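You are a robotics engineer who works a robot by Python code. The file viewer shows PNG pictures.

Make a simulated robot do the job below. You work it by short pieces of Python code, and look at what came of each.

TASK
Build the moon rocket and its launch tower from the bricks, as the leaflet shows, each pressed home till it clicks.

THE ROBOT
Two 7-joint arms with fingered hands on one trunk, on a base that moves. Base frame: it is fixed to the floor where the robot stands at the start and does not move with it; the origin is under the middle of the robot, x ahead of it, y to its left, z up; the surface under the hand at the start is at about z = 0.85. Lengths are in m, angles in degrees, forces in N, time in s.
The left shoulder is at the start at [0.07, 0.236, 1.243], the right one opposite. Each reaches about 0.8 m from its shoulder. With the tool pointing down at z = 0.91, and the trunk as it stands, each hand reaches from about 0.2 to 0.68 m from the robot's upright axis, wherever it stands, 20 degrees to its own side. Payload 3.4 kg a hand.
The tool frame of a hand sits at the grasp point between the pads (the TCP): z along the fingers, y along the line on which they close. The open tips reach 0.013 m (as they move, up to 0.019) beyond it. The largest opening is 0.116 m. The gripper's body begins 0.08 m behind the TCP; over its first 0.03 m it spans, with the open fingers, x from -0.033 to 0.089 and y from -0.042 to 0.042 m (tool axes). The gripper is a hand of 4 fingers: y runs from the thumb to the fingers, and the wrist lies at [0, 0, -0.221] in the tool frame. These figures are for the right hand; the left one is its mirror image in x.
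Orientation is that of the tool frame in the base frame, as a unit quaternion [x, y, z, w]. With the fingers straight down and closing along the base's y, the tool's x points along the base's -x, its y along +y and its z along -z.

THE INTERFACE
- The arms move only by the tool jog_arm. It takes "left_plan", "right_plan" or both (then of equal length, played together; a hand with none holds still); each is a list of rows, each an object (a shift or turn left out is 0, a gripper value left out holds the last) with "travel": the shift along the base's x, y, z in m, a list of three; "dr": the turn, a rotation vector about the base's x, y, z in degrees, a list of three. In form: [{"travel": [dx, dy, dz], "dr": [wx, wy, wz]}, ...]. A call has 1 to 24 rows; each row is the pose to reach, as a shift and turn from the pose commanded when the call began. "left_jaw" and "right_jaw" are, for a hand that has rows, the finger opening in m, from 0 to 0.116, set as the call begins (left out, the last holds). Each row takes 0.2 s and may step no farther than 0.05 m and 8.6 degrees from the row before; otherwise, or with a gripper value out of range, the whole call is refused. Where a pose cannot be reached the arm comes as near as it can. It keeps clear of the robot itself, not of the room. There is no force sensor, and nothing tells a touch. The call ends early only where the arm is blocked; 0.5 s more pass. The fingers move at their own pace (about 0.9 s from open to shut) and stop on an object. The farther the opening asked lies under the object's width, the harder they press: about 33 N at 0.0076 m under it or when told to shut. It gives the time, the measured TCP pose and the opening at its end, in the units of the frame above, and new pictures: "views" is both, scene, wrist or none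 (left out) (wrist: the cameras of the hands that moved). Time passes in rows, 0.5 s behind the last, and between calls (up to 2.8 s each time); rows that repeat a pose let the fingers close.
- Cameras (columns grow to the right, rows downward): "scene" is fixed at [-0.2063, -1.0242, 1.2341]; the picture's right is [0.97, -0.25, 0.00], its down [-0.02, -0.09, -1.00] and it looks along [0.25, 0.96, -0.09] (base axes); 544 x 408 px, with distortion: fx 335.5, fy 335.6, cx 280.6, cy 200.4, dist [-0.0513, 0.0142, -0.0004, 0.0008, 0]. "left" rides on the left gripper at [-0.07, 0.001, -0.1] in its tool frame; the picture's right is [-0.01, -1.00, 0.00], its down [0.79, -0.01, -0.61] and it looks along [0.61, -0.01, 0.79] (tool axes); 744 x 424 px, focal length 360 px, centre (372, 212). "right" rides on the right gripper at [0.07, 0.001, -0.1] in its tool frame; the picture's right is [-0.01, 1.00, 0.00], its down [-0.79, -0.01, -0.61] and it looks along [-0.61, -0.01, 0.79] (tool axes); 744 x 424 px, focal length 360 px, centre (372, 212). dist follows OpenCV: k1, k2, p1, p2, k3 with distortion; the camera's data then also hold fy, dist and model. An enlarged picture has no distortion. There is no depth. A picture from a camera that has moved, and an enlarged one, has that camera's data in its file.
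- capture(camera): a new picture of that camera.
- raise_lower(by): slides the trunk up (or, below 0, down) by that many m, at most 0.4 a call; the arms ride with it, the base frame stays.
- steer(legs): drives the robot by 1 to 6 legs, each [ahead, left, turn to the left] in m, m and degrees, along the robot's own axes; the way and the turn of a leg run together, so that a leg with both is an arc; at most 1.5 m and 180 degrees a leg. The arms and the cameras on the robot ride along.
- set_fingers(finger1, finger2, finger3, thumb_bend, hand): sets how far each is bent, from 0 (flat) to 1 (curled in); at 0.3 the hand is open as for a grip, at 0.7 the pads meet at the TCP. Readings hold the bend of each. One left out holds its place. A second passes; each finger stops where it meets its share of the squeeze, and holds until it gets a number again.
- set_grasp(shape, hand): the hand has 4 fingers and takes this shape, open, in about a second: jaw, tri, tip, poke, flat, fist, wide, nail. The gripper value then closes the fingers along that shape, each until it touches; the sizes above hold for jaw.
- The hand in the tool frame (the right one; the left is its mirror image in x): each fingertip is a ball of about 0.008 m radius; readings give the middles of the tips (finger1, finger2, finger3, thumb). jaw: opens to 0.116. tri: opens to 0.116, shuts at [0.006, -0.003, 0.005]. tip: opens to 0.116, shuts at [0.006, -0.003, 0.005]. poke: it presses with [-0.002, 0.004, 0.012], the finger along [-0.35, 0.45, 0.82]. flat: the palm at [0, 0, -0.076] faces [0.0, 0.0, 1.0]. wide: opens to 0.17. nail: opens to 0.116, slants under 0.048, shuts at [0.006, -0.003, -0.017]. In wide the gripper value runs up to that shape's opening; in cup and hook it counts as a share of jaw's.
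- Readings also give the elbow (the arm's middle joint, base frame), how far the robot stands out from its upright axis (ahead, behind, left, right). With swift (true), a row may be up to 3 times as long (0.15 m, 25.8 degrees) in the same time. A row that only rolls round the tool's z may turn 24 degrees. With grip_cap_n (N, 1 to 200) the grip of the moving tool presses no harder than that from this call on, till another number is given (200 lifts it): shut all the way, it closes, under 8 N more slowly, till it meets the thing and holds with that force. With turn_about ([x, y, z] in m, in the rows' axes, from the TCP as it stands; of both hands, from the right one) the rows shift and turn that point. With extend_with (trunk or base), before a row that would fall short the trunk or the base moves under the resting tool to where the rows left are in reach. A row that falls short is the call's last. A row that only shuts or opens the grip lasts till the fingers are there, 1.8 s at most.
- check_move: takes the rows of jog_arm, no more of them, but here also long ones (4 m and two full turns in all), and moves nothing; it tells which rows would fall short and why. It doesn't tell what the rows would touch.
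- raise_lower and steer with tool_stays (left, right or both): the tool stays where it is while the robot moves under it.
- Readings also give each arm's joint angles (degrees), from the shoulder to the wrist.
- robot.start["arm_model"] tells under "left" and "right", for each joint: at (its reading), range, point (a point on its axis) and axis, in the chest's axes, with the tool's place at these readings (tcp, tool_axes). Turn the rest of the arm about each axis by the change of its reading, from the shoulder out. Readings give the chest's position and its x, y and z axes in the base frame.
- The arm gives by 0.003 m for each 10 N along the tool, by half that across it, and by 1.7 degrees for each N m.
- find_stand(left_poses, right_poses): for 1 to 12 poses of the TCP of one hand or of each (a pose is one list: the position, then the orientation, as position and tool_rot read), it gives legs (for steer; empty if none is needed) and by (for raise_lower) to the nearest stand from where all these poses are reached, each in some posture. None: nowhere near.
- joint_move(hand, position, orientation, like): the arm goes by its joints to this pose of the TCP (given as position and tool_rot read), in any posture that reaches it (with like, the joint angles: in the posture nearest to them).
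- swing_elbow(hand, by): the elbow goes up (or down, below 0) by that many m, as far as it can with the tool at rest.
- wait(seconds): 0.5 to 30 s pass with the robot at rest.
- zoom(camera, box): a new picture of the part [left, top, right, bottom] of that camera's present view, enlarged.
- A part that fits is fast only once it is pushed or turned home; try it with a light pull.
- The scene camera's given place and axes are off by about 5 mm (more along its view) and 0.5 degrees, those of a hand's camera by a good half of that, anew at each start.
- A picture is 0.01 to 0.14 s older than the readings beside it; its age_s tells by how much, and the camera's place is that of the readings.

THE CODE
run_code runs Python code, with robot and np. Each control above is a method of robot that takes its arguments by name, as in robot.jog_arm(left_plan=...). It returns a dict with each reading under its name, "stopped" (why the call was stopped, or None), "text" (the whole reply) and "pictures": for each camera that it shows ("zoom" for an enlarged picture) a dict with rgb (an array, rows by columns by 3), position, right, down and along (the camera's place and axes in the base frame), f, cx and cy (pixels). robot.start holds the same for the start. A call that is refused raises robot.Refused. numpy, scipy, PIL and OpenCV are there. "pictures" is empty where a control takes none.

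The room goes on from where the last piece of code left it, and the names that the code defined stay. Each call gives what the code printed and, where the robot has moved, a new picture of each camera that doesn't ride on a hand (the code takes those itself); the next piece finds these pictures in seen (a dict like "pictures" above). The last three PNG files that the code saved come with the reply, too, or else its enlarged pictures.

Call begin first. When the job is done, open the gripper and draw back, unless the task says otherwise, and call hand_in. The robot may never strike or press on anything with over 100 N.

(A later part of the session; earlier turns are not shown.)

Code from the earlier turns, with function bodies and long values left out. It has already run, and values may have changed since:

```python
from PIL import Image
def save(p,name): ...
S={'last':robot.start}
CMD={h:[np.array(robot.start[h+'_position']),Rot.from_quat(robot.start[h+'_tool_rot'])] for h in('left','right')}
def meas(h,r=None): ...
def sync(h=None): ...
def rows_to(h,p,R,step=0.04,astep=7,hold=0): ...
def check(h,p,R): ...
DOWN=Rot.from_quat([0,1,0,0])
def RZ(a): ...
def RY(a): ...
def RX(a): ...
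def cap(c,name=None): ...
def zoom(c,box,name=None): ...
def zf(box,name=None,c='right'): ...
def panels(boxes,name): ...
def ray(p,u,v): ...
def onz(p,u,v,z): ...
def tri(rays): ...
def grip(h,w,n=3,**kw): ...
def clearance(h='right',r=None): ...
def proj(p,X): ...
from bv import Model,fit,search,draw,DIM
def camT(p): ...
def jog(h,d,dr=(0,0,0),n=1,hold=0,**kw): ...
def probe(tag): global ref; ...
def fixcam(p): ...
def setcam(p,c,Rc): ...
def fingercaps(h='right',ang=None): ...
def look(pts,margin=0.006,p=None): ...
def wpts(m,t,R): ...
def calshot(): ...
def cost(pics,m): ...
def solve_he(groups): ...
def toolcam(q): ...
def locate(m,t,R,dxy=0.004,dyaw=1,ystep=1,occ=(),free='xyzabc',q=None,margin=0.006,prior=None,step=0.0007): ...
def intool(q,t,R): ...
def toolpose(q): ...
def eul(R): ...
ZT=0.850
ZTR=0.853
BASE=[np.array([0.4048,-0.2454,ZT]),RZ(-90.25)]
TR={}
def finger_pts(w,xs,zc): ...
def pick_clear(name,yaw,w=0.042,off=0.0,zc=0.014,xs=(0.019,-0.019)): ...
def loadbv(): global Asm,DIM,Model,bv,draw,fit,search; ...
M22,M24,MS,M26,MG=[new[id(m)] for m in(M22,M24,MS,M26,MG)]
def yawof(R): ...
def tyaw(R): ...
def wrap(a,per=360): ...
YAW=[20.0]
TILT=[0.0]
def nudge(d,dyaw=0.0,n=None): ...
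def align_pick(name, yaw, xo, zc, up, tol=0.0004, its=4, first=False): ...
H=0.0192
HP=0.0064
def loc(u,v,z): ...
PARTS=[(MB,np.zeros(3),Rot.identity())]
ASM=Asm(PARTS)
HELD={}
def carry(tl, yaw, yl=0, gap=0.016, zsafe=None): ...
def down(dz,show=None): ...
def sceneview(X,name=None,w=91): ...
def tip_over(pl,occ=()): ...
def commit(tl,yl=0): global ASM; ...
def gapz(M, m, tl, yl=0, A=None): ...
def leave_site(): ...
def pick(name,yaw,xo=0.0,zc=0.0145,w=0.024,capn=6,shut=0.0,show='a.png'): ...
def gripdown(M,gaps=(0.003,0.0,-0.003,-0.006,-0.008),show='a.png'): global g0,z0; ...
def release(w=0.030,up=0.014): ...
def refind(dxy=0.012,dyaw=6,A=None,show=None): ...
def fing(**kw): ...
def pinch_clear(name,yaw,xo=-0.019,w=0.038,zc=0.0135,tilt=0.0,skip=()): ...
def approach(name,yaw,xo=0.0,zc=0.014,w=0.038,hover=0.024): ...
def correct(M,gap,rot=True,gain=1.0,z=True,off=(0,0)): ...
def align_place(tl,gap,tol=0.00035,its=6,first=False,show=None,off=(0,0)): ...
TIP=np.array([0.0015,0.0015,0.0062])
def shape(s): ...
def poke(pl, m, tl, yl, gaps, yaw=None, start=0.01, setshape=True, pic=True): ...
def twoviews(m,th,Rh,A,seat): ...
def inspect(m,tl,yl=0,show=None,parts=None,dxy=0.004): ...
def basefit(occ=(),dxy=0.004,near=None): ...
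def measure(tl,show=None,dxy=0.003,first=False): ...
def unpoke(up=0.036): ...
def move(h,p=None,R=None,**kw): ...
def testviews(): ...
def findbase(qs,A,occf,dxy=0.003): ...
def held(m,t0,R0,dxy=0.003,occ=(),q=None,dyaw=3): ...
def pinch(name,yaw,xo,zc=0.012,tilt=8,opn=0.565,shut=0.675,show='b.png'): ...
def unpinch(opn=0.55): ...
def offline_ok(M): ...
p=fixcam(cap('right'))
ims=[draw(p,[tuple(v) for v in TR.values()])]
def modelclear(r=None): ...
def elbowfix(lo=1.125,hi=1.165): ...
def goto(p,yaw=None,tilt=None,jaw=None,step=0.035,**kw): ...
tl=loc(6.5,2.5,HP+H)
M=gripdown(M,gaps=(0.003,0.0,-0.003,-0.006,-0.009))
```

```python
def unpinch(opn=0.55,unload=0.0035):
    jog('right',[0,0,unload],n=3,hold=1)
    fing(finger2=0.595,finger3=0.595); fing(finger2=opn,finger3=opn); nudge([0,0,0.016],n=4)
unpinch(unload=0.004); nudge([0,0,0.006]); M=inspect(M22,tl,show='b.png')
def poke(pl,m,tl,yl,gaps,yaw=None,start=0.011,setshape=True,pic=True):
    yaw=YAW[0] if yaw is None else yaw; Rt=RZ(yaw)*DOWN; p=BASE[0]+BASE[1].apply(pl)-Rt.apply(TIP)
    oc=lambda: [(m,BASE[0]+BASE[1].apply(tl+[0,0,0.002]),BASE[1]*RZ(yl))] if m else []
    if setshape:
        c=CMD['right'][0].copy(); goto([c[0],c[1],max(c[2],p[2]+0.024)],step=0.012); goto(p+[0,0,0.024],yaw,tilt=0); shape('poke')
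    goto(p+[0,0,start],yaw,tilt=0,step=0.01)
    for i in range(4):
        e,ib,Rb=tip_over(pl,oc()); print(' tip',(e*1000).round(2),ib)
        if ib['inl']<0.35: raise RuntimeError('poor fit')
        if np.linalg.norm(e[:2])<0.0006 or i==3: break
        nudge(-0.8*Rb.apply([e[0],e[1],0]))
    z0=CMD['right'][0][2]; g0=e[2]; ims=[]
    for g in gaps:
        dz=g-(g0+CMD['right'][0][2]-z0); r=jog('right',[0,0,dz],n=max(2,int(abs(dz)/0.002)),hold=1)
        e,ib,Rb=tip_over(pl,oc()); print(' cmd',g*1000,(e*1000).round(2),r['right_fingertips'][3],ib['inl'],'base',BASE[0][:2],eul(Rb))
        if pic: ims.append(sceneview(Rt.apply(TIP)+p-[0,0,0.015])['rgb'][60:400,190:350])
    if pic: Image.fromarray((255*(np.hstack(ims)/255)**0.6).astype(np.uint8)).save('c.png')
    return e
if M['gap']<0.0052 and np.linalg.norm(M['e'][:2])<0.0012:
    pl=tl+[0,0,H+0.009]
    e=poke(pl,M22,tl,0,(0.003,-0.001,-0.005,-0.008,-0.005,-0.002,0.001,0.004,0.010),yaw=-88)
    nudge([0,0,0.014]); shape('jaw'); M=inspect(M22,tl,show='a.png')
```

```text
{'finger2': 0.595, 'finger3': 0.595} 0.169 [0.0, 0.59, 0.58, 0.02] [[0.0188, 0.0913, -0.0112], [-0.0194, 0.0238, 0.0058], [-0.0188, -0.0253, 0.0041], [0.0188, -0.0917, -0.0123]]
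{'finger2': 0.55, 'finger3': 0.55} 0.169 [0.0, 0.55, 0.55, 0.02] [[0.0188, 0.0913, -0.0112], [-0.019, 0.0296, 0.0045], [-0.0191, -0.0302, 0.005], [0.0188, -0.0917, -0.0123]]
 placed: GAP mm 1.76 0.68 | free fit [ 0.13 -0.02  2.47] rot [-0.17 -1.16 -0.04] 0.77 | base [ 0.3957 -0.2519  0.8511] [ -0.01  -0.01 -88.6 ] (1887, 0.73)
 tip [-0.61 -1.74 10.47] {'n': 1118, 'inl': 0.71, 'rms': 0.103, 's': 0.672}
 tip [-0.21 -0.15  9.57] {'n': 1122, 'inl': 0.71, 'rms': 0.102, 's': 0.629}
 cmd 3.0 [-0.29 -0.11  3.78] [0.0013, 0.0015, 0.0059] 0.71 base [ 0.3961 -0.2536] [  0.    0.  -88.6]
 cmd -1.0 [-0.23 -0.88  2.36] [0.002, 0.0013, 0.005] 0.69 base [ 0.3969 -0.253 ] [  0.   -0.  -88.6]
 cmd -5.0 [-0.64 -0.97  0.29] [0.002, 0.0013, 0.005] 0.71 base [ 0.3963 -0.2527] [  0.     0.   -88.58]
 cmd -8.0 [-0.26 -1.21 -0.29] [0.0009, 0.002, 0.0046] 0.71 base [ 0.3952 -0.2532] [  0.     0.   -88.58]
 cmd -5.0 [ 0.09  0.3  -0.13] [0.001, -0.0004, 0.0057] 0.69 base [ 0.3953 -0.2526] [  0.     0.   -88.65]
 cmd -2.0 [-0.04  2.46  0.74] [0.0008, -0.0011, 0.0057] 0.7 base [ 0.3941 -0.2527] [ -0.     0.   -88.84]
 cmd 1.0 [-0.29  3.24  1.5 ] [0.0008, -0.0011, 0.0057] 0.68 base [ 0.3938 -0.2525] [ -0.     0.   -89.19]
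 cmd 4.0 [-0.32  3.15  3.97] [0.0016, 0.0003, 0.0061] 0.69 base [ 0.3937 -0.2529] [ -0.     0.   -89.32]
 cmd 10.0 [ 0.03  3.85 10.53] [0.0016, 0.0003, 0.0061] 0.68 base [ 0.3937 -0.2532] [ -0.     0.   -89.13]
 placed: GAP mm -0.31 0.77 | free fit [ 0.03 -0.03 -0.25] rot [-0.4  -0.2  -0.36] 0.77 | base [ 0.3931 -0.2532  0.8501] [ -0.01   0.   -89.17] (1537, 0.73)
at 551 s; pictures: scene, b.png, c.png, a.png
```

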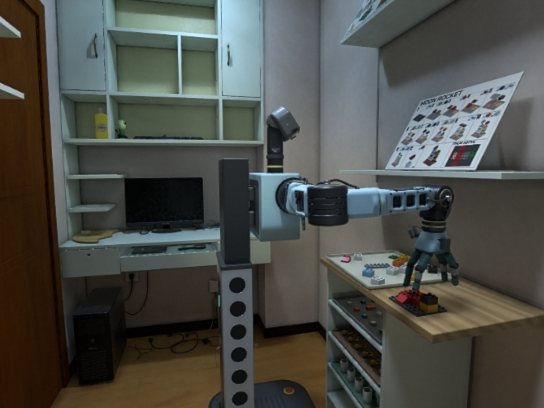

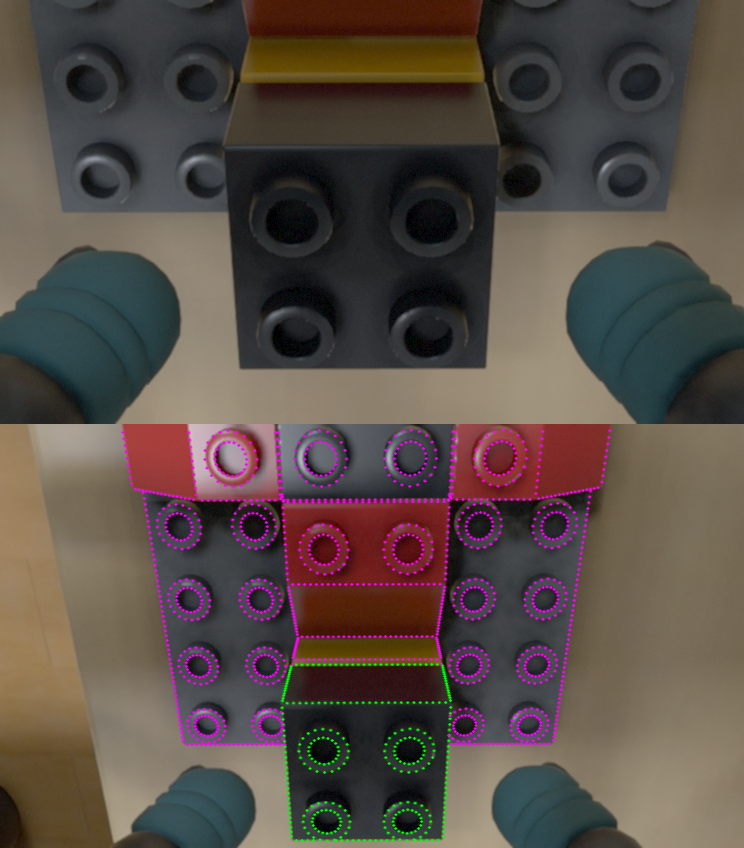

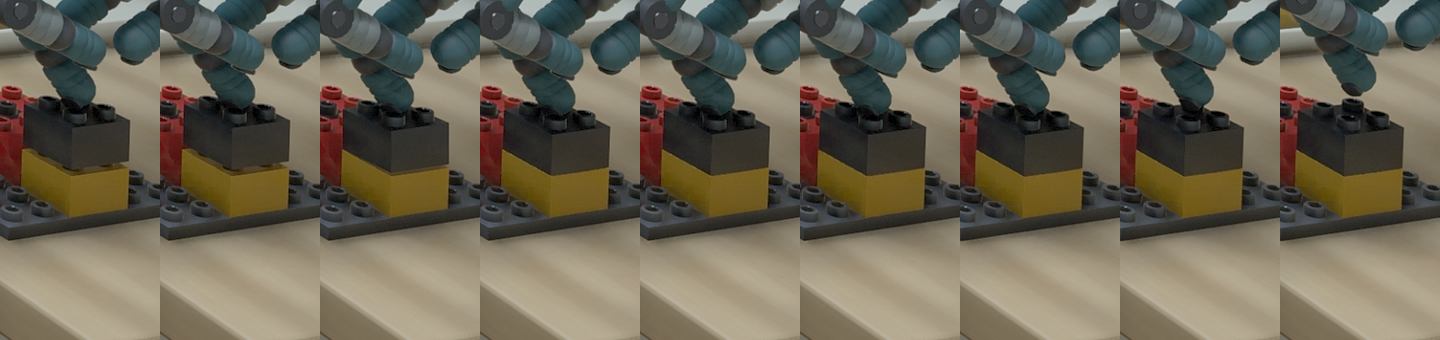

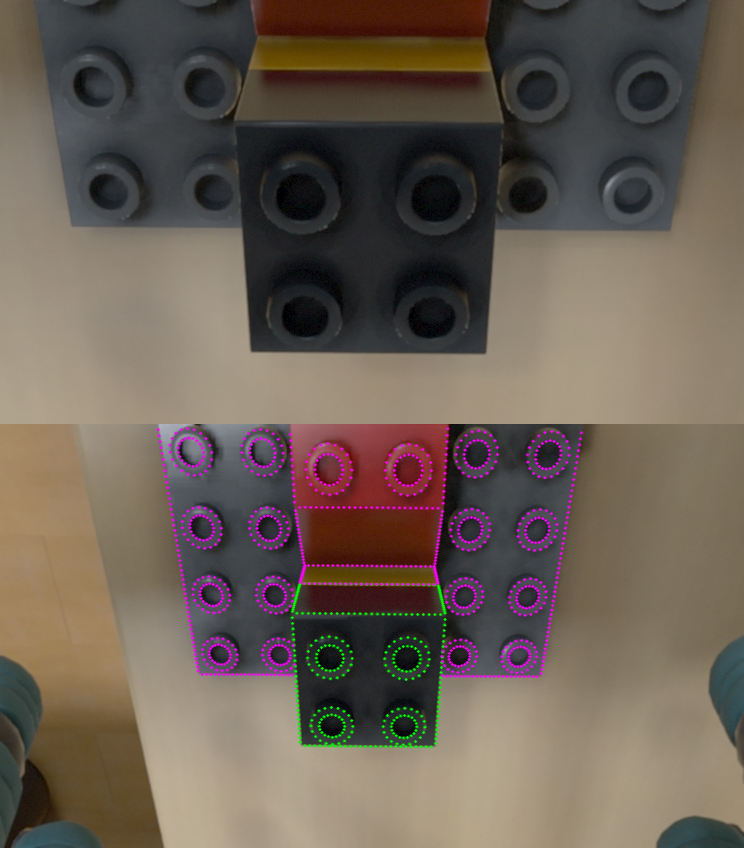

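```python
commit(tl); leave_site(); goto([0.45,-0.04,0.912],31,tilt=0)
print(pick_clear('white24',31.2,w=0.039,zc=0.012))
def pickjaw(name,yaw,zc=0.012,w=0.039,capn=15,shut=0.02,show='b.png',xo=0.0):
    m=TR[name][0]
    approach(name,yaw,xo=xo,zc=zc,w=w); nudge([0,0,-0.024],n=4)
    q,t,R=align_pick(name,YAW[0],xo,zc,0,its=3,tol=0.0005); a,b=intool(q,t,R)
    r=grip('right',shut,n=5,grip_cap_n=capn); print(r['right_grip_width'],r['right_fingertips'])
    nudge([0,0,0.012],n=4); a,b,q,t,R=held(m,a+[0,0,0.001],b); print(' lifted to',t)
    if show: draw(q,[(m,t,R)],show)
    HELD.clear(); HELD.update(m=m,t=a,R=b,name=name)
    if t[2]>ZTR+0.006: TR.pop(name)
    else: raise RuntimeError('not lifted')
pickjaw('white24',31.2)
tl=loc(2.5,2.5,HP+H); carry(tl,-88,gap=0.027)
M=align_place(tl,0.016,tol=0.0008,first=True,its=3); correct(M,0.0065,rot=False)
M=align_place(tl,0.0065,tol=0.0005,show='a.png',its=4)
```

```text
(np.float64(1.8), 'orange')
 pick white24 d mm [0.12 0.39 1.31] dyaw 0.08 {'n': 528, 'inl': 0.8, 'rms': 0.088, 's': 0.664}
 pick white24 d mm [0.36 0.49 1.34] dyaw 0.08 {'n': 528, 'inl': 0.78, 'rms': 0.091, 's': 0.655}
 pick white24 d mm [-0.33 -0.74 -0.74] dyaw 0.09 {'n': 528, 'inl': 0.79, 'rms': 0.094, 's': 0.614}
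 pick white24 d mm [-0.38 -0.28 -1.11] dyaw 0.12 {'n': 524, 'inl': 0.85, 'rms': 0.092, 's': 0.666}
 pick white24 d mm [-0.18 -0.22  0.37] dyaw -0.33 {'n': 524, 'inl': 0.79, 'rms': 0.085, 's': 0.653}
0.0275 [[0.0185, 0.0207, 0.0048], [-0.0186, 0.0212, 0.0043], [-0.0183, -0.022, 0.0042], [0.0179, -0.02, 0.004]]
 held: tool mm [ 0.01  0.71 15.59] rot [-0.08 -0.   -0.82] {'n': 492, 'inl': 0.8, 'rms': 0.089, 's': 0.469}
 lifted to [0.5491 0.0125 0.8675]
hand yaw -88.4 [90.7, 100.2, -89.8, 121.9, 90.3, -91.1, 20.2]
 off mm [ 0.13 -2.23 26.39] rot [-0.3  -0.21 -0.1 ] | in hand [ 0.3  0.3 15.4] | base [ 0.3946 -0.2525  0.851 ] [ -0.     0.01 -89.14] | fit (506, 0.76) (1383, 0.62)
 off mm [-0.45  0.57 15.81] rot [-0.33 -0.27 -0.01] | in hand [ 0.4  0.3 15.3] | base [ 0.3939 -0.2523  0.8506] [  0.     0.   -89.26] | fit (509, 0.78) (1530, 0.59)
 off mm [0.19 0.51 6.71] rot [-0.31 -0.28  0.04] | in hand [ 0.4  0.3 15.3] | base [ 0.3931 -0.253   0.8484] [  0.     0.01 -89.21] | fit (488, 0.76) (1641, 0.59)
 off mm [0.31 0.32 6.37] rot [-0.33 -0.3   0.09] | in hand [ 0.4  0.3 15.3] | base [ 0.3931 -0.253   0.8485] [  0.     0.   -89.22] | fit (487, 0.78) (1642, 0.61)
at 589 s; pictures: scene, b.png, a.png
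```

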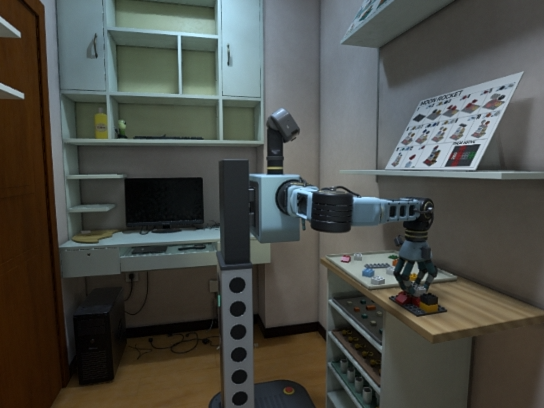

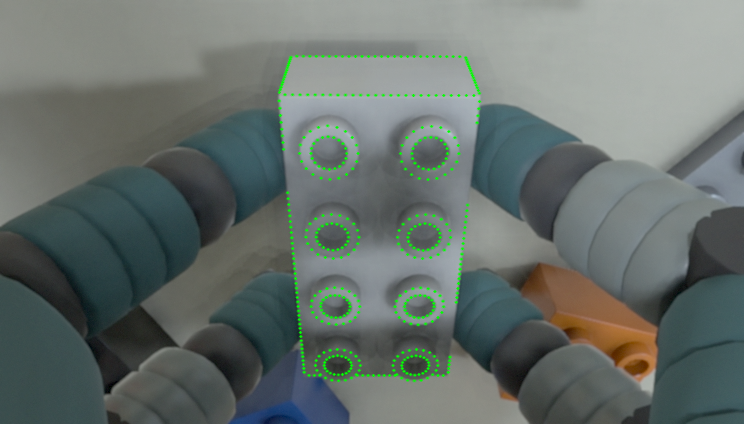

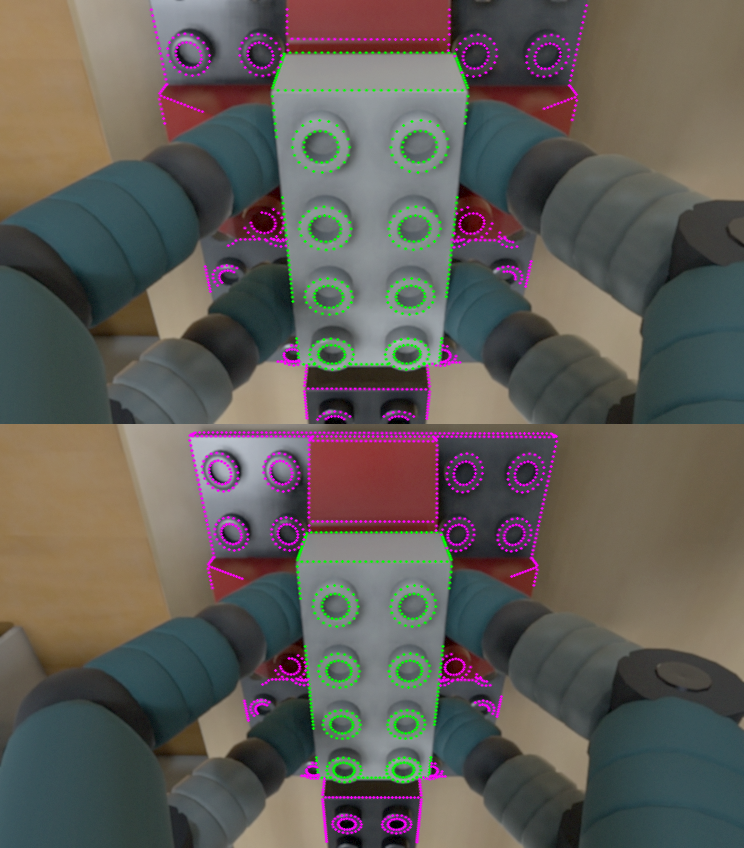

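```python
M=gripdown(M,gaps=(0.003,0.0,-0.002),show=None)
jog('right',[0,0,M['e'][2]+0.002-0.001],n=3,hold=1); grip('right',0.044); nudge([0,0,0.02],n=4); M=inspect(M24,tl,show='b.png')
if M['gap']<0.0052 and np.linalg.norm(M['e'][:2])<0.0012:
    pl=tl+[0,0,H+0.009]
    e=poke(pl,M24,tl,0,(0.003,-0.002,-0.006,-0.009,-0.012,-0.015),yaw=80)
```

```text
cmd gap mm 3.0 tips 0.0044 0.0274 off mm [-0.12 -0.11  3.7 ] rot [-0.35 -0.26 -0.15] | in hand [ 0.2  0.2 15.4] | base [ 0.3944 -0.254   0.8492] [ -0.   -0.  -88.9] | fit (491, 0.88) (1704, 0.57)
cmd gap mm 0.0 tips 0.0044 0.0289 off mm [ 0.06 -0.06  3.41] rot [-0.24 -0.41 -0.12] | in hand [-0.   0.3 14.8] | base [ 0.3939 -0.2538  0.8509] [  0.     0.   -88.88] | fit (507, 0.9) (1662, 0.57)
cmd gap mm -2.0 tips 0.0044 0.0287 off mm [ 0.14 -0.04  3.14] rot [-0.15 -0.46 -0.11] | in hand [-0.   0.3 14.6] | base [ 0.3939 -0.2537  0.851 ] [  0.     0.   -88.86] | fit (507, 0.91) (1656, 0.57)
 placed: GAP mm 2.98 0.83 | free fit [ 0.13 -0.02  3.11] rot [ 0.11 -0.56 -0.07] 0.87 | base [ 0.3938 -0.254   0.8508] [  0.    -0.01 -88.94] (2349, 0.61)
 tip [ 0.29  0.73 10.34] {'n': 890, 'inl': 0.49, 'rms': 0.097, 's': 0.471}
 tip [0.16 0.76 9.96] {'n': 916, 'inl': 0.46, 'rms': 0.094, 's': 0.458}
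 tip [-0.22 -0.02  9.63] {'n': 972, 'inl': 0.48, 'rms': 0.098, 's': 0.492}
 cmd 3.0 [-0.04 -0.93  3.55] [0.0014, 0.0007, 0.0063] 0.46 base [ 0.3938 -0.2536] [ -0.     0.01 -88.93]
 cmd -2.0 [-0.16  0.04  2.74] [0.0017, 0.0006, 0.0054] 0.47 base [ 0.3924 -0.2542] [ -0.  -0. -89.]
 cmd -6.0 [-0.33  0.25  2.08] [0.002, 0.0019, 0.0055] 0.46 base [ 0.3933 -0.254 ] [ -0.     0.   -88.88]
 cmd -9.0 [-0.25 -0.63  0.29] [0.0008, 0.0021, 0.0062] 0.47 base [ 0.3937 -0.2538] [ -0.     0.   -88.92]
 cmd -12.0 [-0.41 -0.93 -0.43] [0.0014, 0.0008, 0.0057] 0.46 base [ 0.3935 -0.2535] [  0.     0.   -88.91]
 cmd -15.0 [-0.34 -1.17 -0.31] [0.0007, 0.0014, 0.0057] 0.46 base [ 0.3928 -0.2537] [  0.    -0.   -89.03]
at 612 s; pictures: scene, b.png, c.png
```

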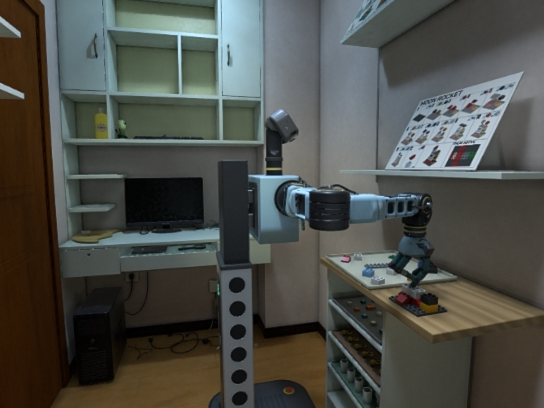

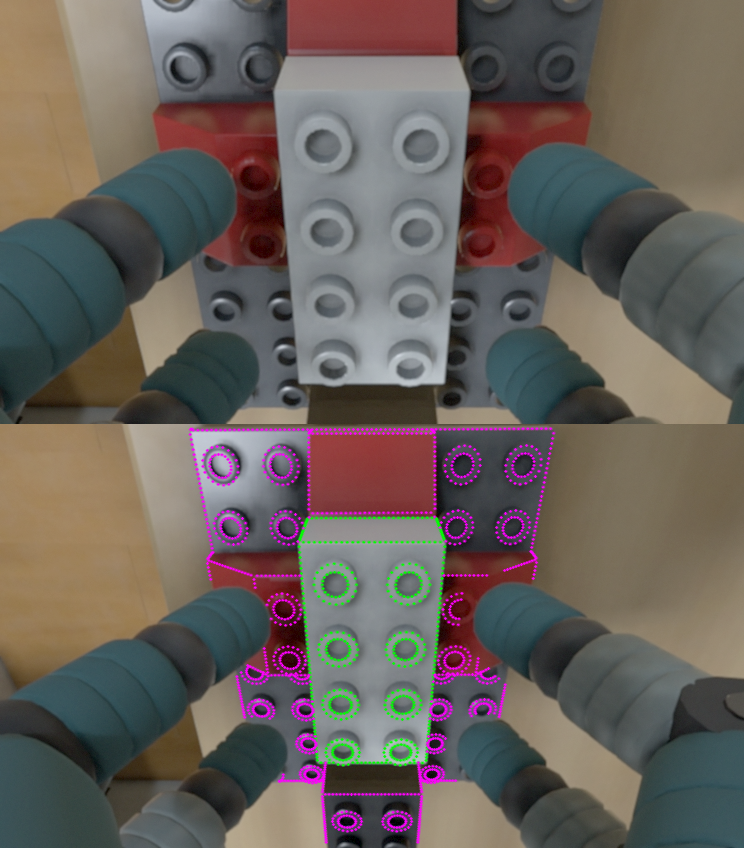

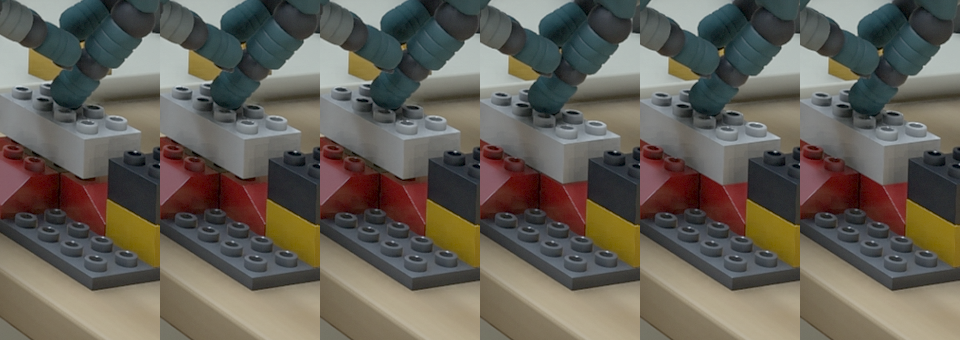

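```python
def liftoff(g):
    jog('right',[0,0,-g+0.012],n=3,hold=1); nudge([0,0,0.014]); shape('jaw')
liftoff(-0.015); M=inspect(M24,tl,show='c.png')
assert abs(M['gap'])<0.0007
commit(tl)
def fetch(name,pyaw,u,z,xo=-0.019,tilt=6,yl=0,yaw=-88,**kw):
    global tl,M
    leave_site(); pinch(name,pyaw,xo,tilt=tilt,**kw)
    tl=loc(u,2.5,z); carry(tl,yaw,yl=yl,gap=0.018)
    M=align_place(tl,0.016,tol=0.0008,first=True,its=2); correct(M,0.0068,rot=False)
    M=align_place(tl,0.0066,tol=0.0005,show='a.png',its=4)
def seat(yl=0,px=0.0,gaps=(0.003,-0.002,-0.005,-0.008,-0.010)):
    global M
    m=HELD['m']
    M=gripdown(M,gaps=(0.003,0.0005),show=None)
    if M['e'][2]>0.0042 or np.linalg.norm(M['e'][:2])>0.0008: raise RuntimeError('not on the studs')
    unpinch(unload=0.0015); nudge([0,0,0.004]); M=inspect(m,tl,yl=yl,show='b.png')
    if not(M['e'][2]<0.005 and np.linalg.norm(M['e'][:2])<0.0012): raise RuntimeError('not resting square')
    poke(tl+RZ(yl).apply([px,0,m.h+0.009]),m,tl,yl,gaps,yaw=80 if BASE[0][0]<0.402 else -88)
    liftoff(gaps[-1]); M=inspect(m,tl,yl=yl,show='a.png')
    if abs(M['gap'])<0.0007 and abs(M['e'][2])<0.001: commit(tl,yl); print('COMMITTED',HELD['name'],len(PARTS)-1)
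    else: raise RuntimeError('check the seat')
fetch('yellowB',-81,6.5,HP+2*H)
```

```text
placed: GAP mm -0.03 0.78 | free fit [-0.36  0.31 -0.56] rot [ 0.53  0.53 -0.01] 0.8 | base [ 0.403  -0.2558  0.8504] [  0.01  -0.01 -90.16] (2080, 0.64)
clear [(21.3, 'rim'), (11.9, 'blackB')]
{'finger1': 0, 'thumb_bend': 0, 'finger2': 0.565, 'finger3': 0.565} 0.1691 [0.0, 0.45, 0.45, 0.0] [[0.0195, 0.0927, -0.0114], [-0.0191, 0.0444, 0.0085], [-0.0193, -0.0431, 0.0085], [0.019, -0.0917, -0.0115]]
 pick yellowB d mm [-0.14  0.43  2.17] dyaw -0.09 {'n': 314, 'inl': 0.84, 'rms': 0.073, 's': 0.72}
 pick yellowB d mm [0.31 0.31 0.42] dyaw -0.15 {'n': 318, 'inl': 0.85, 'rms': 0.073, 's': 0.746}
 pick yellowB d mm [ 0.41 -0.26 -0.33] dyaw -0.03 {'n': 310, 'inl': 0.87, 'rms': 0.087, 's': 0.723}
{'finger2': 0.62, 'finger3': 0.62} 0.1691 [0.0, 0.6, 0.6, 0.0] [[0.0195, 0.0927, -0.0114], [-0.0188, 0.0216, 0.0062], [-0.019, -0.0224, 0.0061], [0.019, -0.0917, -0.0115]]
{'finger2': 0.675, 'finger3': 0.675} 0.1691 [0.0, 0.6, 0.6, 0.0] [[0.0195, 0.0927, -0.0114], [-0.0186, 0.022, 0.0068], [-0.0189, -0.0217, 0.0068], [0.019, -0.0917, -0.0115]]
 held: tool mm [-20.54   0.17  18.75] rot [ 0.01 -0.06 89.79] {'n': 297, 'inl': 0.84, 'rms': 0.092, 's': 0.697}
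 lifted to [ 0.5068 -0.0892  0.865 ] [[-0.0186, 0.022, 0.0068], [-0.0189, -0.0217, 0.0068]]
hand yaw -89.9 [84.3, 100.3, -82.6, 108.4, 97.4, -90.7, 8.1]
 off mm [ 0.59  0.81 16.07] rot [-0.2  -0.1  -0.07] | in hand [-20.6   0.2  18.9] | base [ 0.4016 -0.2561  0.8504] [  0.    -0.   -90.08] | fit (297, 0.93) (1663, 0.71)
 off mm [ 0.47 -0.16 16.44] rot [-0.17 -0.01 -0.05] | in hand [-20.7   0.2  18.9] | base [ 0.4017 -0.255   0.8507] [ -0.     0.02 -90.13] | fit (294, 0.9) (1619, 0.7)
 off mm [-0.64 -0.03  6.73] rot [-0.3  -0.17 -0.04] | in hand [-20.6   0.2  18.8] | base [ 0.4019 -0.2557  0.8497] [ -0.02  -0.01 -90.15] | fit (292, 0.92) (1645, 0.73)
 off mm [ 0.05 -0.29  6.88] rot [-0.2  -0.07 -0.02] | in hand [-20.6   0.2  18.9] | base [ 0.4019 -0.2556  0.8498] [  0.     0.01 -90.14] | fit (297, 0.9) (1647, 0.75)
at 648 s; pictures: scene, c.png, b.png, a.png
```

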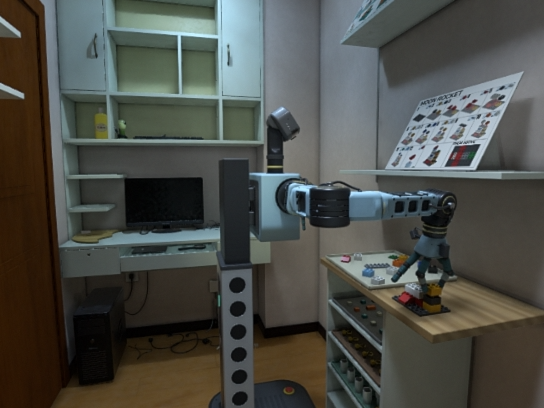

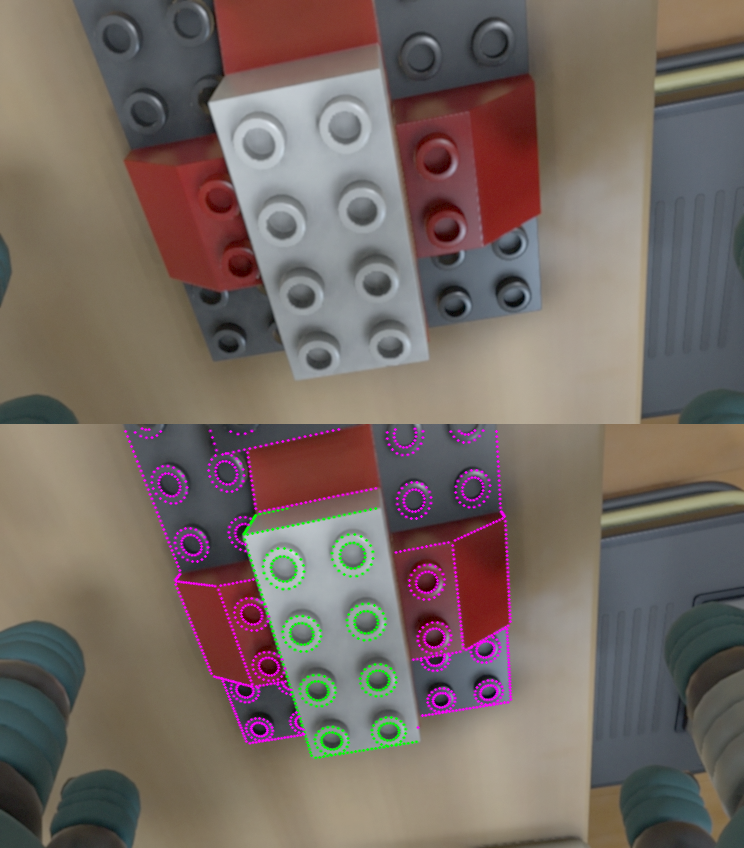

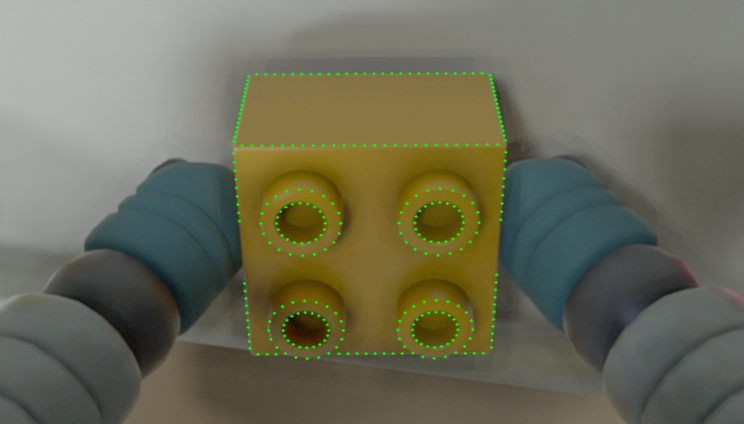

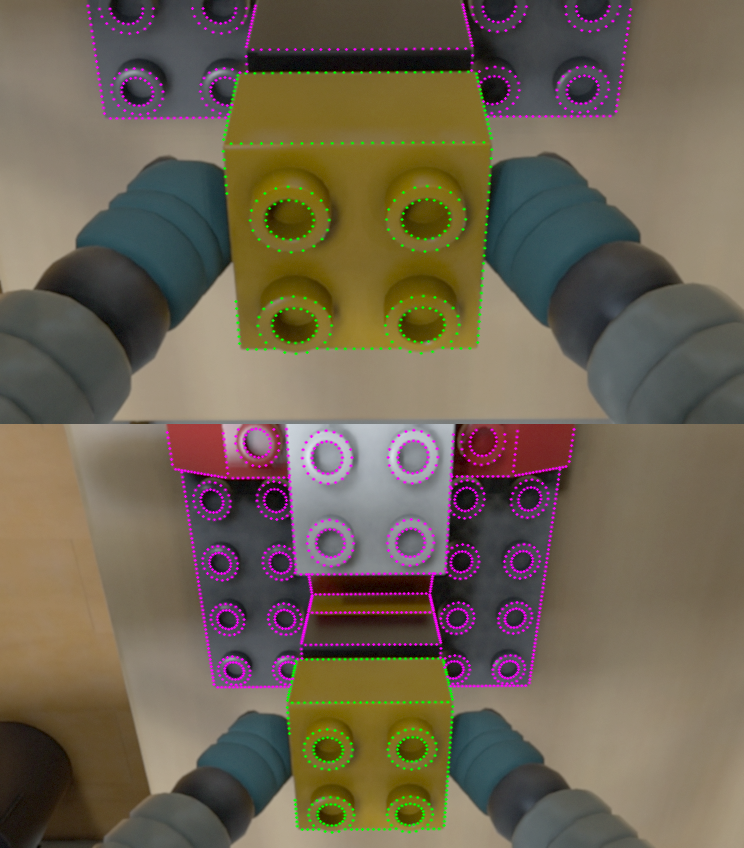

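```python
def poke(pl,m,tl,yl,gaps,yaw=None,start=0.011,setshape=True,pic=True,comp=0.10):
    yaw=YAW[0] if yaw is None else yaw; Rt=RZ(yaw)*DOWN; p=BASE[0]+BASE[1].apply(pl)-Rt.apply(TIP); ty=Rt.apply([0,1,0])
    oc=lambda: [(m,BASE[0]+BASE[1].apply(tl+[0,0,0.002]),BASE[1]*RZ(yl))] if m else []
    if setshape:
        top=ZT+max(t[2]+m_.h for m_,t,R in PARTS)+0.0045; zs=max(p[2]+0.024,top+0.024)
        c=CMD['right'][0].copy(); goto([c[0],c[1],max(c[2],zs)],step=0.012); goto([p[0],p[1],zs],yaw,tilt=0); shape('poke')
    goto(p+[0,0,start],yaw,tilt=0,step=0.01)
    for i in range(4):
        e,ib,Rb=tip_over(pl,oc()); print(' tip',(e*1000).round(2),ib)
        if ib['inl']<0.33: raise RuntimeError('poor fit')
        if np.linalg.norm(e[:2])<0.0006 or i==3: break
        nudge(-0.8*Rb.apply([e[0],e[1],0]))
    z0=CMD['right'][0][2]; g0=e[2]; ims=[]; side=0
    for g in gaps:
        dz=g-(g0+CMD['right'][0][2]-z0); s2=-comp*max(0.001-g,0)
        r=jog('right',np.array([0,0,dz])+(s2-side)*ty,n=max(2,int(abs(dz)/0.002)),hold=1); side=s2
        e,ib,Rb=tip_over(pl,oc()); print(' cmd',g*1000,(e*1000).round(2),r['right_fingertips'][3],ib['inl'],'base',BASE[0][:2],eul(Rb))
        if pic: ims.append(sceneview(Rt.apply(TIP)+p-[0,0,0.025])['rgb'][30:400,170:370])
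    if pic: Image.fromarray((255*(np.hstack(ims)/255)**0.6).astype(np.uint8)).save('c.png')
    return e
def liftoff(g):
    ty=CMD['right'][1].apply([0,1,0])
    jog('right',np.array([0,0,-g+0.001])+0.38*(-g)*ty,n=5); nudge([0,0,0.025],n=3); shape('jaw')
seat(gaps=(0.003,-0.002,-0.005,-0.0075,-0.0095))
```

```text
cmd gap mm 3.0 tips -0.0023 0.169 off mm [ 0.02 -0.04  3.39] rot [-0.19 -0.14  0.14] | in hand [-20.6   0.3  18.7] | base [ 0.402  -0.2563  0.851 ] [  0.   -0.  -90.3] | fit (296, 0.88) (1748, 0.73)
cmd gap mm 0.5 tips -0.0023 0.169 off mm [-0.2  -0.06  3.01] rot [-0.07 -0.23  0.12] | in hand [-20.5   0.4  18.1] | base [ 0.4017 -0.2563  0.8504] [  0.     0.01 -90.39] | fit (296, 0.81) (1682, 0.75)
{'finger2': 0.595, 'finger3': 0.595} 0.169 [0.0, 0.59, 0.58, 0.0] [[0.0195, 0.0927, -0.0114], [-0.0193, 0.0241, 0.0053], [-0.0199, -0.0254, 0.0046], [0.019, -0.0917, -0.0115]]
{'finger2': 0.55, 'finger3': 0.55} 0.169 [0.0, 0.55, 0.55, 0.0] [[0.0195, 0.0927, -0.0114], [-0.0185, 0.0298, 0.0047], [-0.0182, -0.0297, 0.0054], [0.019, -0.0917, -0.0115]]
 placed: GAP mm 2.43 0.75 | free fit [ 0.07 -0.01  3.1 ] rot [ 0.11 -1.36 -0.02] 0.95 | base [ 0.4014 -0.2567  0.8505] [  0.    -0.01 -90.36] (1783, 0.74)
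 tip [ 0.69 -0.3   9.8 ] {'n': 1190, 'inl': 0.59, 'rms': 0.096, 's': 0.567}
 tip [ 0.13 -0.2   9.87] {'n': 1210, 'inl': 0.59, 'rms': 0.092, 's': 0.537}
 cmd 3.0 [ 0.59 -0.32  3.74] [0.0004, 0.0015, 0.0065] 0.6 base [ 0.4012 -0.2563] [ -0.     0.   -90.43]
 cmd -2.0 [0.23 0.15 1.96] [0.0009, 0.0022, 0.0049] 0.61 base [ 0.4007 -0.2563] [ -0.     0.   -90.36]
 cmd -5.0 [ 0.33  0.   -0.03] [0.0009, 0.0011, 0.0053] 0.59 base [ 0.4026 -0.2559] [ -0.01   0.   -90.3 ]
 cmd -7.5 [ 0.19  0.04 -0.28] [0.0009, 0.0011, 0.0053] 0.62 base [ 0.4015 -0.2558] [ -0.     0.   -90.41]
 cmd -9.5 [ 0.61 -0.12  0.06] [0.0019, 0.0022, 0.0061] 0.59 base [ 0.4017 -0.2558] [ -0.     0.01 -90.39]
 placed: GAP mm 0.21 0.76 | free fit [-0.91  0.46 -1.08] rot [ 0.73  0.69 -0.18] 0.83 | base [ 0.4048 -0.2557  0.8498] [ -0.01  -0.   -89.85] (2567, 0.68)
Traceback (most recent call last):
  File "code80", line 24, in <module>
    seat(gaps=(0.003,-0.002,-0.005,-0.0075,-0.0095))
    ~~~~^^^^^^^^^^^^^^^^^^^^^^^^^^^^^^^^^^^^^^^^^^^^
  File "code79", line 22, in seat
    else: raise RuntimeError('check the seat')
          ^^^^^^^^^^^^^^^^^^^^^^^^^^^^^^^^^^^^
RuntimeError: check the seat
at 674 s; pictures: scene, b.png, c.png, a.png
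```

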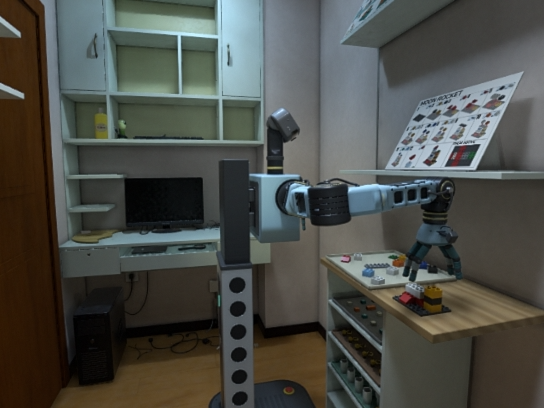

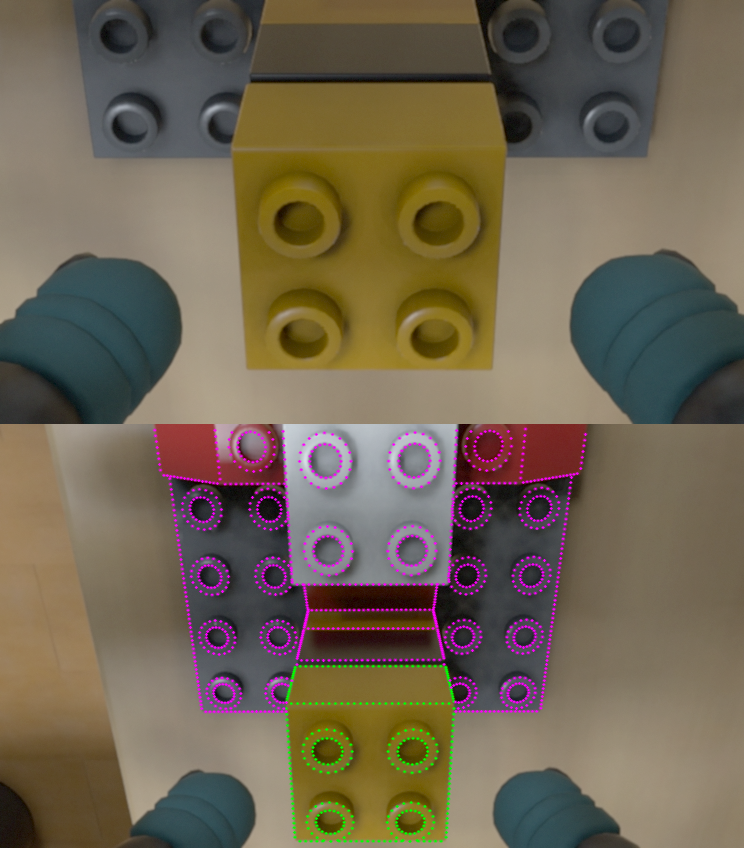

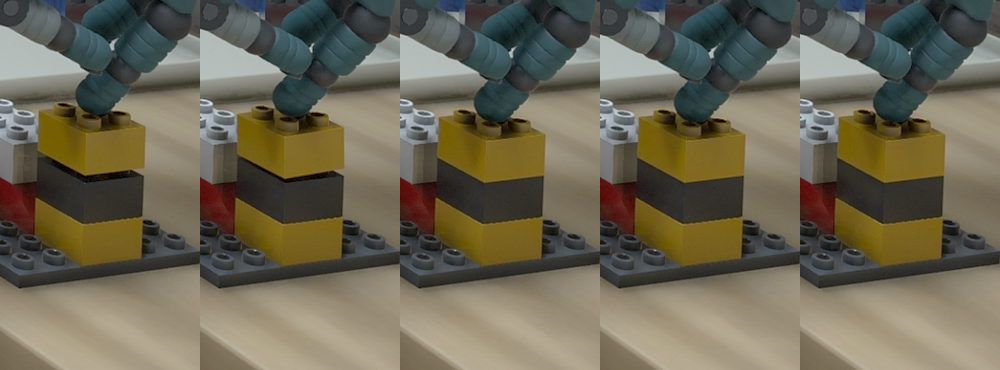

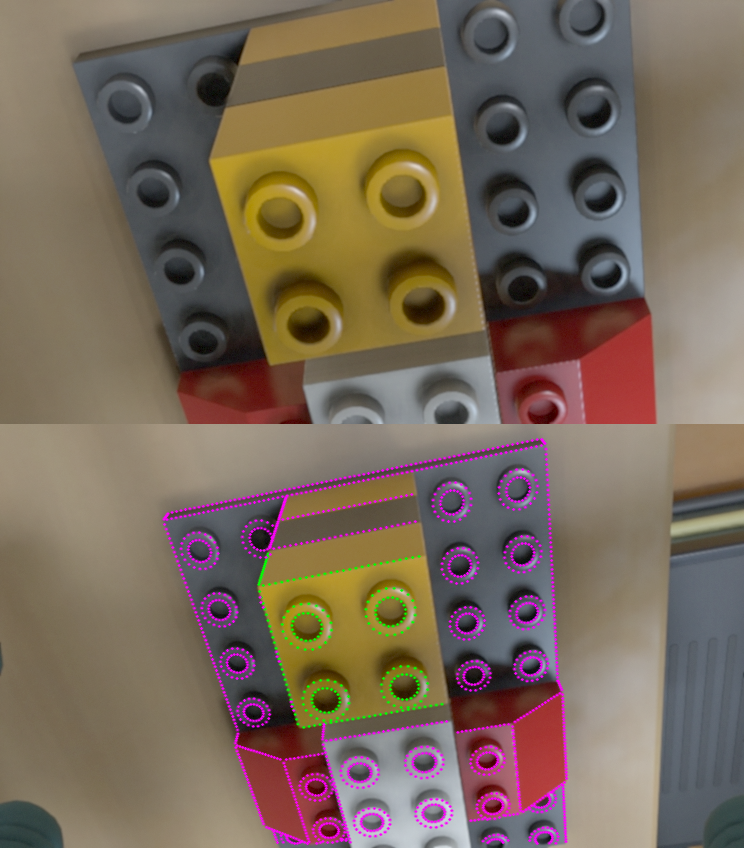

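```python
commit(tl)
def seat(yl=0,px=0.0,gaps=(0.003,-0.002,-0.005,-0.0075,-0.0095)):
    global M
    m=HELD['m']
    M=gripdown(M,gaps=(0.003,0.0005),show=None)
    if M['e'][2]>0.0042 or np.linalg.norm(M['e'][:2])>0.0008: raise RuntimeError('not on the studs')
    unpinch(unload=0.0015); nudge([0,0,0.004]); M=inspect(m,tl,yl=yl,show='b.png')
    if not(M['e'][2]<0.005 and np.linalg.norm(M['e'][:2])<0.0012): raise RuntimeError('not resting square')
    e=poke(tl+RZ(yl).apply([px,0,m.h+0.009]),m,tl,yl,gaps,yaw=80 if BASE[0][0]<0.398 else -88)
    liftoff(gaps[-1]); M=inspect(m,tl,yl=yl,show='a.png')
    if abs(M['gap'])<0.0008 and e[2]<0.0007: commit(tl,yl); print('COMMITTED',HELD['name'],len(PARTS)-1)
    else: raise RuntimeError('check the seat')
fetch('whiteA',23,2.5,HP+2*H); seat()
```

```text
clear [(36.6, 'gray26'), (20.3, 'gray26')]
{'finger1': 0, 'thumb_bend': 0, 'finger2': 0.565, 'finger3': 0.565} 0.1691 [0.0, 0.42, 0.45, 0.0] [[0.0195, 0.0911, -0.0111], [-0.0192, 0.0465, 0.0092], [-0.0189, -0.0439, 0.0094], [0.0184, -0.092, -0.011]]
 pick whiteA d mm [1.04 0.94 2.24] dyaw -0.18 {'n': 314, 'inl': 0.83, 'rms': 0.083, 's': 0.684}
 pick whiteA d mm [-0.58 -0.64  0.48] dyaw -0.16 {'n': 318, 'inl': 0.8, 'rms': 0.077, 's': 0.648}
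 pick whiteA d mm [-0.24  0.14 -0.22] dyaw -0.16 {'n': 318, 'inl': 0.78, 'rms': 0.081, 's': 0.695}
 pick whiteA d mm [ 0.18 -0.08 -0.27] dyaw -0.14 {'n': 310, 'inl': 0.74, 'rms': 0.086, 's': 0.668}
{'finger2': 0.62, 'finger3': 0.62} 0.1695 [0.0, 0.6, 0.6, 0.0] [[0.0195, 0.0911, -0.0111], [-0.0191, 0.0218, 0.0051], [-0.019, -0.0217, 0.0061], [0.0184, -0.092, -0.011]]
{'finger2': 0.675, 'finger3': 0.675} 0.1695 [0.0, 0.6, 0.6, 0.0] [[0.0195, 0.0911, -0.0111], [-0.0189, 0.0222, 0.0066], [-0.0185, -0.0219, 0.0068], [0.0184, -0.092, -0.011]]
 held: tool mm [-20.73   0.94  19.21] rot [-0.05 -0.07  0.19] {'n': 297, 'inl': 0.79, 'rms': 0.094, 's': 0.669}
 lifted to [0.4817 0.0011 0.8634] [[-0.0196, 0.0231, 0.0065], [-0.0185, -0.0219, 0.0068]]
hand yaw -90.0 [78.0, 98.5, -77.9, 118.7, 97.2, -87.3, 20.0]
 off mm [ 0.28 -0.19 16.21] rot [-0.16 -0.29  0.15] | in hand [-20.6   1.   19. ] | base [ 0.4048 -0.2564  0.8507] [ -0.    -0.01 -89.9 ] | fit (300, 0.89) (2010, 0.63)
 off mm [-0.08 -0.6   7.48] rot [-0.2  -0.2   0.19] | in hand [-20.6   1.   19. ] | base [ 0.4035 -0.2552  0.8494] [  0.    -0.01 -89.79] | fit (294, 0.85) (2090, 0.62)
 off mm [0.06 0.3  6.69] rot [-0.27 -0.21  0.19] | in hand [-20.6   0.9  19. ] | base [ 0.4044 -0.2556  0.85  ] [ -0.02   0.01 -89.82] | fit (299, 0.82) (2072, 0.63)
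cmd gap mm 3.0 tips -0.0022 0.1695 off mm [-0.15  0.23  3.5 ] rot [-0.3  -0.35  0.12] | in hand [-20.5   0.9  18.8] | base [ 0.4039 -0.2565  0.8509] [ -0.03  -0.01 -89.81] | fit (305, 0.8) (2086, 0.62)
cmd gap mm 0.5 tips -0.0022 0.1695 off mm [-0.04  0.18  3.2 ] rot [-0.21 -0.41  0.13] | in hand [-20.5   0.7  18. ] | base [ 0.4026 -0.2557  0.8503] [ -0.01  -0.01 -89.79] | fit (294, 0.83) (2104, 0.63)
{'finger2': 0.595, 'finger3': 0.595} 0.1695 [0.0, 0.59, 0.59, 0.0] [[0.0195, 0.0911, -0.0111], [-0.0186, 0.0239, 0.0053], [-0.0185, -0.0236, 0.0052], [0.0184, -0.092, -0.011]]
{'finger2': 0.55, 'finger3': 0.55} 0.1695 [0.0, 0.55, 0.55, 0.0] [[0.0195, 0.0911, -0.0111], [-0.0188, 0.0303, 0.0054], [-0.0193, -0.0289, 0.0049], [0.0184, -0.092, -0.011]]
 placed: GAP mm 3.03 0.61 | free fit [ 0.18 -0.01  3.32] rot [-0.65 -1.21 -0.06] 0.93 | base [ 0.4028 -0.2559  0.85  ] [ -0.02   0.01 -89.71] (2677, 0.59)
 tip [ 0.75 -2.2   9.29] {'n': 1422, 'inl': 0.54, 'rms': 0.105, 's': 0.487}
 tip [ 0.07 -0.62  9.1 ] {'n': 1454, 'inl': 0.52, 'rms': 0.103, 's': 0.479}
 tip [0.17 0.48 9.44] {'n': 1383, 'inl': 0.54, 'rms': 0.104, 's': 0.505}
 cmd 3.0 [-0.11  0.52  3.44] [0.0012, 0.0017, 0.0061] 0.53 base [ 0.4038 -0.2542] [ -0.01  -0.   -89.68]
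 cmd -2.0 [-0.58 -1.02  1.94] [0.0016, 0.0017, 0.0057] 0.51 base [ 0.4042 -0.2549] [ -0.    -0.   -89.62]
 cmd -5.0 [-0.31 -0.88 -0.27] [0.0016, 0.0017, 0.0057] 0.5 base [ 0.4037 -0.2562] [ -0.01  -0.   -89.65]
 cmd -7.5 [-0.44 -0.95 -0.35] [0.0011, 0.0013, 0.0062] 0.53 base [ 0.404  -0.2557] [ -0.01  -0.   -89.6 ]
 cmd -9.5 [ 0.09 -1.53 -1.12] [0.0027, 0.0026, 0.0054] 0.5 base [ 0.405  -0.2549] [  0.    -0.   -89.72]
 placed: GAP mm -0.05 0.88 | free fit [ 0.13 -0.04  0.01] rot [-0.08 -0.48 -0.09] 0.93 | base [ 0.3996 -0.2548  0.8508] [  0.01   0.02 -89.47] (3052, 0.65)
COMMITTED whiteA 10
at 732 s; pictures: scene, b.png, c.png, a.png
```

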